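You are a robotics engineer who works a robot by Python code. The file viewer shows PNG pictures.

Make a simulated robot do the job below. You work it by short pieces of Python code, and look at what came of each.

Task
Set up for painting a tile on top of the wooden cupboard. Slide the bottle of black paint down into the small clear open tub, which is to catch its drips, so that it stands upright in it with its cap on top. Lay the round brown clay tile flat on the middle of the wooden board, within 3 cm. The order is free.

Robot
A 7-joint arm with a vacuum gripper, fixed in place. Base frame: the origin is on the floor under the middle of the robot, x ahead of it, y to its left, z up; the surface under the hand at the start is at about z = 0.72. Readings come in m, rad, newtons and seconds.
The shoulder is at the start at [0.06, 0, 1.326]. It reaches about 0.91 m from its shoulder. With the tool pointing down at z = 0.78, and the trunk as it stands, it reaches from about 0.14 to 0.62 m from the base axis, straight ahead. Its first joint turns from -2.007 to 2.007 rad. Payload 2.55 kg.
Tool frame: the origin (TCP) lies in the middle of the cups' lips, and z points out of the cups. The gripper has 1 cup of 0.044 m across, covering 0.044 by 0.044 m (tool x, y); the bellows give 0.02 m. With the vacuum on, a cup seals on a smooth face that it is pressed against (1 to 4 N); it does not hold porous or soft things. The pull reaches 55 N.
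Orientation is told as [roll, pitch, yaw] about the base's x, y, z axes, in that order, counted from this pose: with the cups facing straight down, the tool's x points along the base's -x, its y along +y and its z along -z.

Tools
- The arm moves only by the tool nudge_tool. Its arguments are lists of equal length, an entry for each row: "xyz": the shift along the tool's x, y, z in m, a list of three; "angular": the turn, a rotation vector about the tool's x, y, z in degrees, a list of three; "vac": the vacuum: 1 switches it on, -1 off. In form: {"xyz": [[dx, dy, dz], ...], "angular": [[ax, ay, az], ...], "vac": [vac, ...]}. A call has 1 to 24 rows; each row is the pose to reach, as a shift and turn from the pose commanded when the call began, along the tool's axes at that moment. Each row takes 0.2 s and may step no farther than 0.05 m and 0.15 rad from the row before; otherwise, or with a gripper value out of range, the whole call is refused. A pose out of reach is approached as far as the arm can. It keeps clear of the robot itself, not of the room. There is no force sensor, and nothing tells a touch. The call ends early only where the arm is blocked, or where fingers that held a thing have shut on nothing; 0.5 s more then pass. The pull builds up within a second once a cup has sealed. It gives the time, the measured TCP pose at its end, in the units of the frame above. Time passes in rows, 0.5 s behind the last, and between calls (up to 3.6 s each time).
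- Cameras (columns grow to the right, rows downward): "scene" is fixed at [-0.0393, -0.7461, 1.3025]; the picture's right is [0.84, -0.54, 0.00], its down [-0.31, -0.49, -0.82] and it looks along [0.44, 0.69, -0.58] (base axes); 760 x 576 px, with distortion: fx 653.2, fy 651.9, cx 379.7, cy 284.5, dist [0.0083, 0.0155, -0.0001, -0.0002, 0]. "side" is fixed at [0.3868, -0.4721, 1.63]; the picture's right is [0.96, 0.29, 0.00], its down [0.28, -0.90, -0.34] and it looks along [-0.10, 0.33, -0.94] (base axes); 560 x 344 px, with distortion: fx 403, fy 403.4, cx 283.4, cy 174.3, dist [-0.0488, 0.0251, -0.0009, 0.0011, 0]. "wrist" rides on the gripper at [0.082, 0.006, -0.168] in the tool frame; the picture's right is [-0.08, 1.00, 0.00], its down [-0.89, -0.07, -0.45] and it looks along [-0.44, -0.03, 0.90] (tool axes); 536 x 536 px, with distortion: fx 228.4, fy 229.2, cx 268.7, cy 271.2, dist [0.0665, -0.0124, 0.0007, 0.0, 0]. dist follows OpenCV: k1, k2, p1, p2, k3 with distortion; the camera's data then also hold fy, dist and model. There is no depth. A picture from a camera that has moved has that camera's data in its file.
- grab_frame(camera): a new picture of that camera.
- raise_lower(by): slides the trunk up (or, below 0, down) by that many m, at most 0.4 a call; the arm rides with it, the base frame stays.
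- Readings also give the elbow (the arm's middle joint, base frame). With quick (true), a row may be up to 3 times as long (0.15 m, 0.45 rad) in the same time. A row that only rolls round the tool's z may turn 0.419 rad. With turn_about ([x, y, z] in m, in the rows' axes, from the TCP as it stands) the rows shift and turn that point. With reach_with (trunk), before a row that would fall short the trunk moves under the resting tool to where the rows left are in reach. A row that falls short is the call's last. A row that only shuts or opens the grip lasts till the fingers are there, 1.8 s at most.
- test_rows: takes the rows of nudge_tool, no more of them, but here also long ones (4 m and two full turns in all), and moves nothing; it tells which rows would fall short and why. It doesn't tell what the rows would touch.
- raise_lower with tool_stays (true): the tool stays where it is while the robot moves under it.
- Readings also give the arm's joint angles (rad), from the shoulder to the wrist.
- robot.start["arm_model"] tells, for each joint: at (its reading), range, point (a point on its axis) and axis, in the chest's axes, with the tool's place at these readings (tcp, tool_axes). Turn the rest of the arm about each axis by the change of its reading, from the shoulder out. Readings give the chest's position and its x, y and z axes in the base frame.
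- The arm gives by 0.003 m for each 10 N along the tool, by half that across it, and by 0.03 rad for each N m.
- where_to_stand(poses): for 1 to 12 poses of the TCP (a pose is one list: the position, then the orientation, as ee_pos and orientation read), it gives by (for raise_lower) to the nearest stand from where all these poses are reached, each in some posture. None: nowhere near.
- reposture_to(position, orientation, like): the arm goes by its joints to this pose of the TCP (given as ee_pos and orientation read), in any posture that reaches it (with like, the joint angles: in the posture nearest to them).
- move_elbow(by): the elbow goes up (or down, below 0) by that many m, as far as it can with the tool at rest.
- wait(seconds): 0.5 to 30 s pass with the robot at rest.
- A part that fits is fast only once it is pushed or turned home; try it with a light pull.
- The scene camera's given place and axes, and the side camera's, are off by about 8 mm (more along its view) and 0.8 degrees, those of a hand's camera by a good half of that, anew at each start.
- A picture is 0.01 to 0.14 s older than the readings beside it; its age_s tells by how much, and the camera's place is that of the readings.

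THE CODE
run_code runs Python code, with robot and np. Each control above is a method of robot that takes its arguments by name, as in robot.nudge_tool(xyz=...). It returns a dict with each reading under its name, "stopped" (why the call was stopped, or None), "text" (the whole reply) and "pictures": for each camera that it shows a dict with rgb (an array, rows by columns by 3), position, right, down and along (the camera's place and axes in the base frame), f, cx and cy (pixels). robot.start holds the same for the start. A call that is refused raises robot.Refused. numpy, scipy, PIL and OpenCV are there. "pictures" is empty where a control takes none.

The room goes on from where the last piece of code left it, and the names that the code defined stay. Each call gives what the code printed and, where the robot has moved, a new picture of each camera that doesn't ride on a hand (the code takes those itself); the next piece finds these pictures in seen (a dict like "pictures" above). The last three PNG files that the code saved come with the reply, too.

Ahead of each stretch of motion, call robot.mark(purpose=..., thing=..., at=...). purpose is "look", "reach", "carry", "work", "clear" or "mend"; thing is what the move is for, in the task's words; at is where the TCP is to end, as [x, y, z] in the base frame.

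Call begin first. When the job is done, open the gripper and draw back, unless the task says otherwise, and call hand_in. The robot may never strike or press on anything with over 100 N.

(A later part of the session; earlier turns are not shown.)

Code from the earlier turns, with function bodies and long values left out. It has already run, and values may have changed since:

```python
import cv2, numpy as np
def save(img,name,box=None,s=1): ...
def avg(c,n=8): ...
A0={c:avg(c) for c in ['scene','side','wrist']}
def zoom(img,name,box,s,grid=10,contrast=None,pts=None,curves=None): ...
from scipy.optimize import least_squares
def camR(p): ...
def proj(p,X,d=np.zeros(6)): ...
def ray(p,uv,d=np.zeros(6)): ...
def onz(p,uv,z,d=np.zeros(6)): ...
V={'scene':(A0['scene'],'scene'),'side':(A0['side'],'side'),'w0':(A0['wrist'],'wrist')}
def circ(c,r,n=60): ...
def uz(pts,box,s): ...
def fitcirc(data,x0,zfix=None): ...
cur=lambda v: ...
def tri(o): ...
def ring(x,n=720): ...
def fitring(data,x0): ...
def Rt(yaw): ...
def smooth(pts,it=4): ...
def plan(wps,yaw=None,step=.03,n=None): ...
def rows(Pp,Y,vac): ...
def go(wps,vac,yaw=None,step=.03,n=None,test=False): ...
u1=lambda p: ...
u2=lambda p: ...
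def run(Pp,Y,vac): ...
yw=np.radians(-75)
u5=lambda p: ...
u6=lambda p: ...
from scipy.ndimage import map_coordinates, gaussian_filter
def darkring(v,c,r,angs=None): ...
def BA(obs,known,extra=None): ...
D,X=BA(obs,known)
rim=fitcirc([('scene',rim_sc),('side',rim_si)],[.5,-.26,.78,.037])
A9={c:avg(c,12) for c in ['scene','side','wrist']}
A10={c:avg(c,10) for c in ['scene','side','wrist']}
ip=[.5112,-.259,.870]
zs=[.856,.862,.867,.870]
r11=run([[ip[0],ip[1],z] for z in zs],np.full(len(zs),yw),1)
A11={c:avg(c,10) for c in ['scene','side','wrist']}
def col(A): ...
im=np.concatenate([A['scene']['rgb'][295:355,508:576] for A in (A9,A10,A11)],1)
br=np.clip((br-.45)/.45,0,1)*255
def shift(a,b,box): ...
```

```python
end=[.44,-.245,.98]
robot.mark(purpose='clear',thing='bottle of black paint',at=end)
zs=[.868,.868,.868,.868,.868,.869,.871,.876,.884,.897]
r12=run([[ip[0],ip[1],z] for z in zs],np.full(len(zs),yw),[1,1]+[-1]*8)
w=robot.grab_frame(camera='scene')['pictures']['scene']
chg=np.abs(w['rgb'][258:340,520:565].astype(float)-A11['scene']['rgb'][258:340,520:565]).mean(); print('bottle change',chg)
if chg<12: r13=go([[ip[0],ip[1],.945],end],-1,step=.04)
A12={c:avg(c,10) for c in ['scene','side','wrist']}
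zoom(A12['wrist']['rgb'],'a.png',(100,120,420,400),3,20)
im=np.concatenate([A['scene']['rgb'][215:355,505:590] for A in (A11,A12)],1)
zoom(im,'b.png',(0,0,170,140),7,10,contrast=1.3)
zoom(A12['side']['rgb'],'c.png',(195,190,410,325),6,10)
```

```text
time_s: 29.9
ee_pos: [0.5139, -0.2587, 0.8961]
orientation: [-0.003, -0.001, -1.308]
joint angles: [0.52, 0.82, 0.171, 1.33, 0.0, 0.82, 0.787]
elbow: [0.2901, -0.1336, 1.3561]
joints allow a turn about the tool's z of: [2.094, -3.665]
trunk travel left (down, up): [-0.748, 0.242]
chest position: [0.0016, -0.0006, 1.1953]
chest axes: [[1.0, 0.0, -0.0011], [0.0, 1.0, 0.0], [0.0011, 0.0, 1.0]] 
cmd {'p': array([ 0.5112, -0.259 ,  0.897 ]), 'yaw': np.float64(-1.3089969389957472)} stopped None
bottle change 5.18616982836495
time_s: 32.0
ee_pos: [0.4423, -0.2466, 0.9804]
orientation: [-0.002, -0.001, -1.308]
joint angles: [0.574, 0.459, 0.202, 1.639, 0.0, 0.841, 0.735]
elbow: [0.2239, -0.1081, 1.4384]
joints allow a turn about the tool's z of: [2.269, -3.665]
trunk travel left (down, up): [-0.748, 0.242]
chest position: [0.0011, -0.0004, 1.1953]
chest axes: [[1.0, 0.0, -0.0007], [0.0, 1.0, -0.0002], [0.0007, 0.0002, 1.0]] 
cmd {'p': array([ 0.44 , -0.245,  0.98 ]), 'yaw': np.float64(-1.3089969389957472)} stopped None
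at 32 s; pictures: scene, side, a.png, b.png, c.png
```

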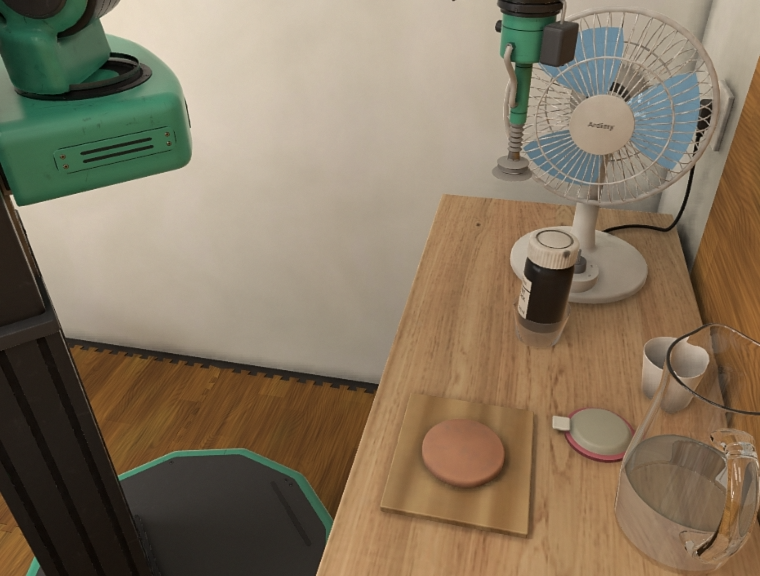

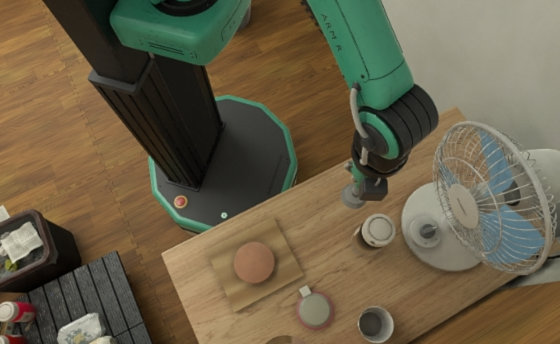

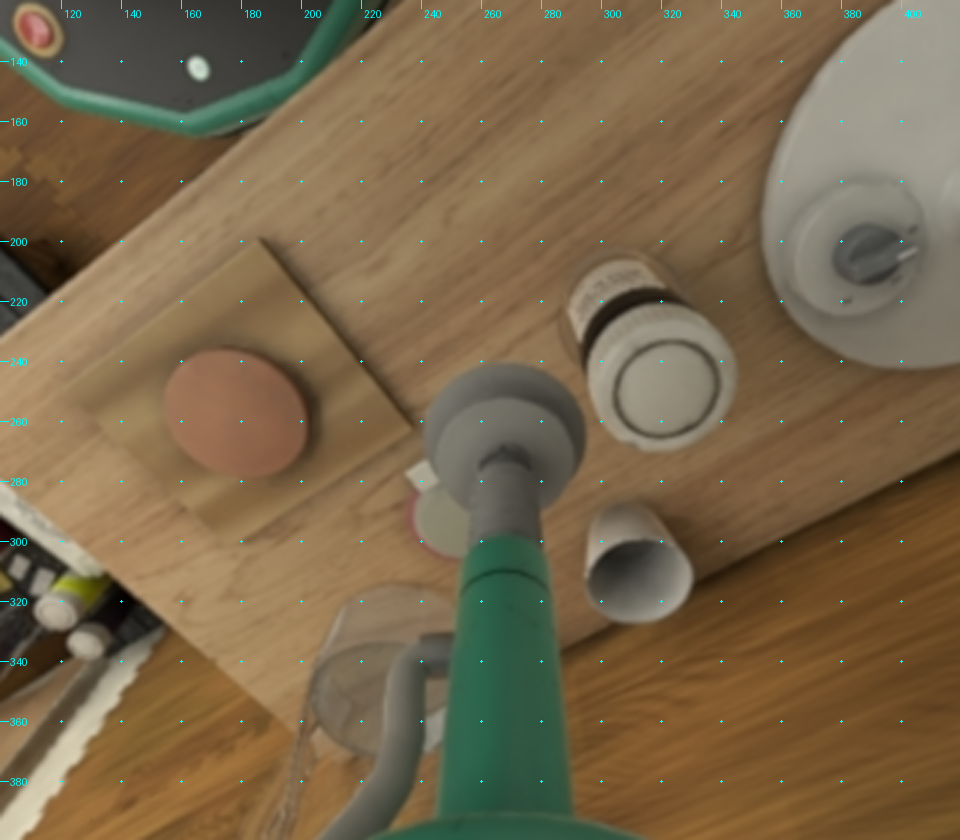

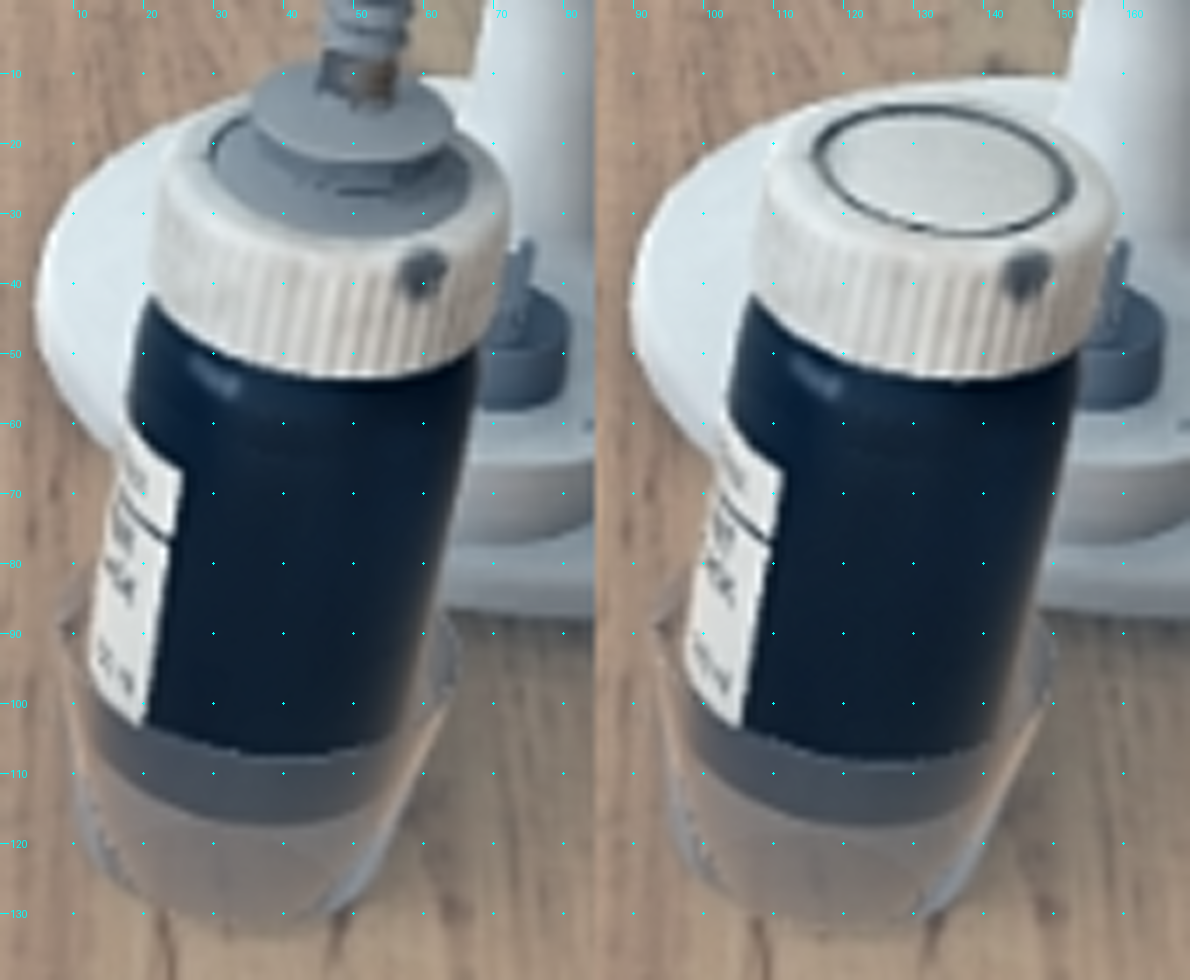

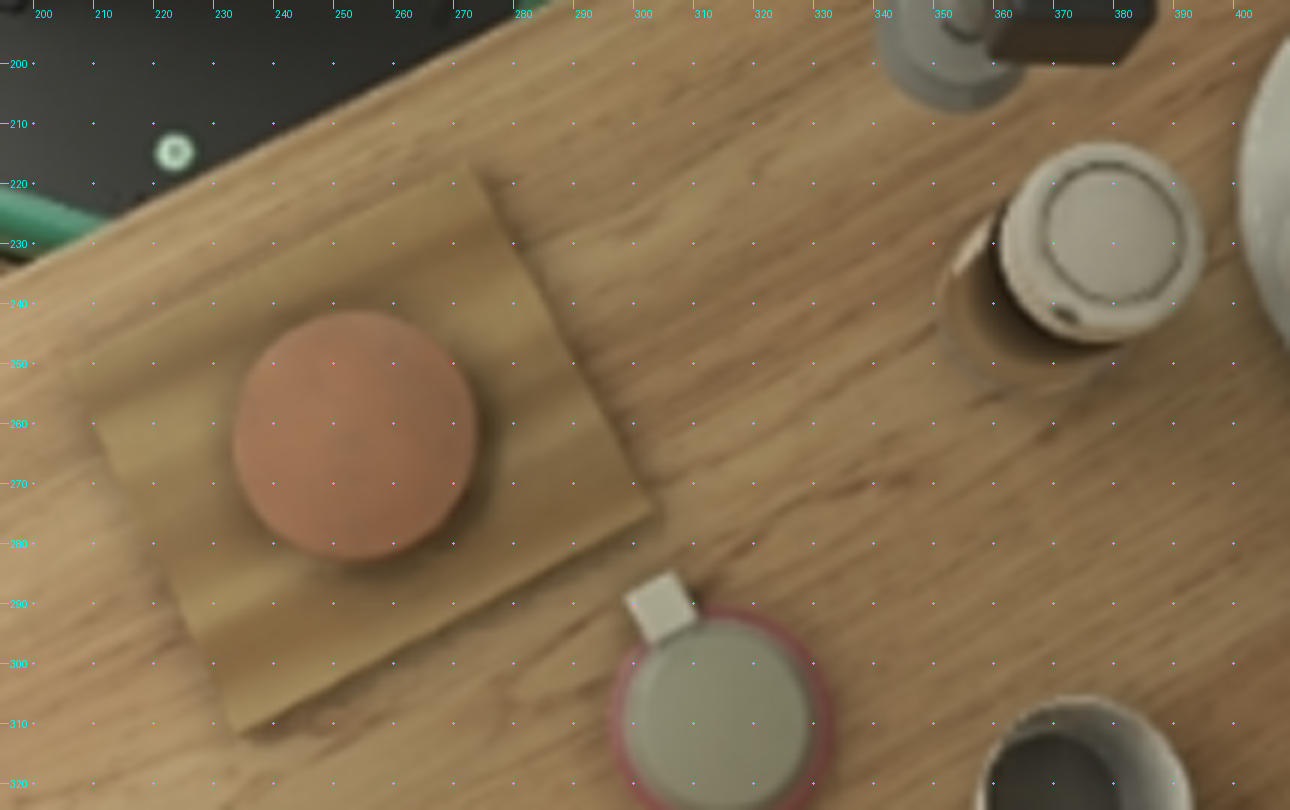

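```python
V['w12']=(A12['wrist'],'wrist')
c,_=tri({'scene':uz([(943-85*7,170)],(505,215),7)[0],'side':uz([(1114,233)],(195,190),6)[0],'w12':uz([(667,389)],(100,120),3)[0]}); print('cap',c,_,'tilt deg',np.degrees(np.linalg.norm(c[:2]-rim[:2])/.13))
t,_=tri({'side':uz([(355,434)],(195,190),6)[0],'w12':uz([(236,414)],(100,120),3)[0],'scene':(462.5,450.5)}); board=np.mean([X[b] for b in ['B1','B2','B3','B4']],0); print('tile',t,'off',np.linalg.norm(t[:2]-board[:2]))
robot.wait(seconds=3)
A13=avg('scene',10)
zoom(np.concatenate([np.abs(A13['rgb']-A12['scene']['rgb'])[:,360:]*6,np.abs(A13['rgb']-A0['scene']['rgb'])[:,360:]*3],1),'a.png',(0,0,800,576),1.5,0)
```

```text
cap [ 0.5153 -0.258   0.8734] [-0.1  0.1  0.3 -0.1 -0.1  0.1] tilt deg 1.874657524110059
tile [ 0.2878 -0.3734  0.7345] off 0.00043305104339822224
at 35 s; pictures: scene, side, a.png
```

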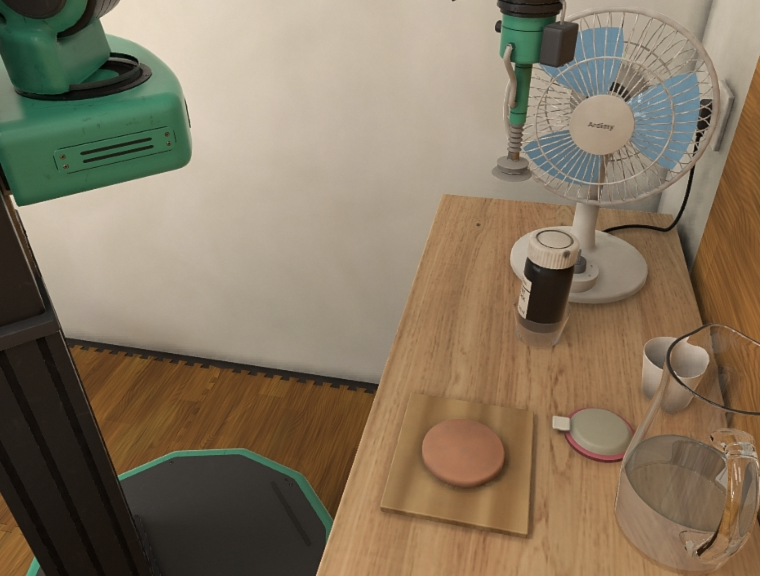

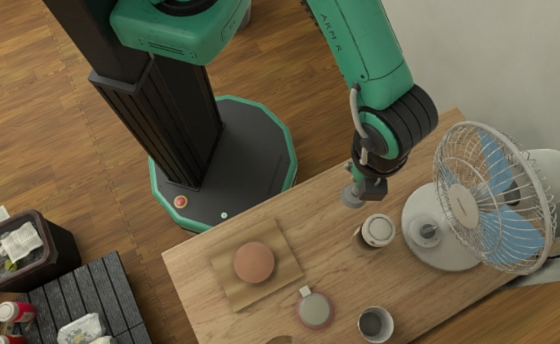

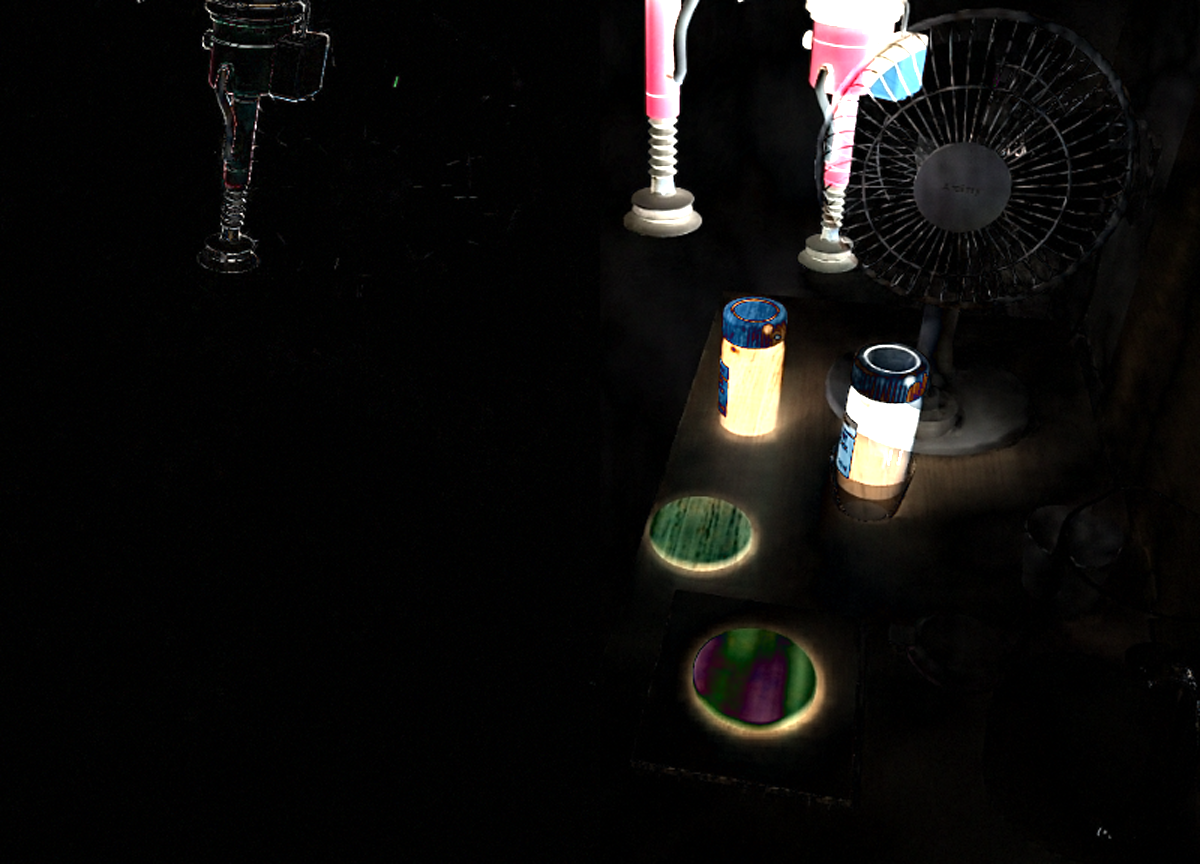

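Request:
hand_in()

```text
Handed in.
```

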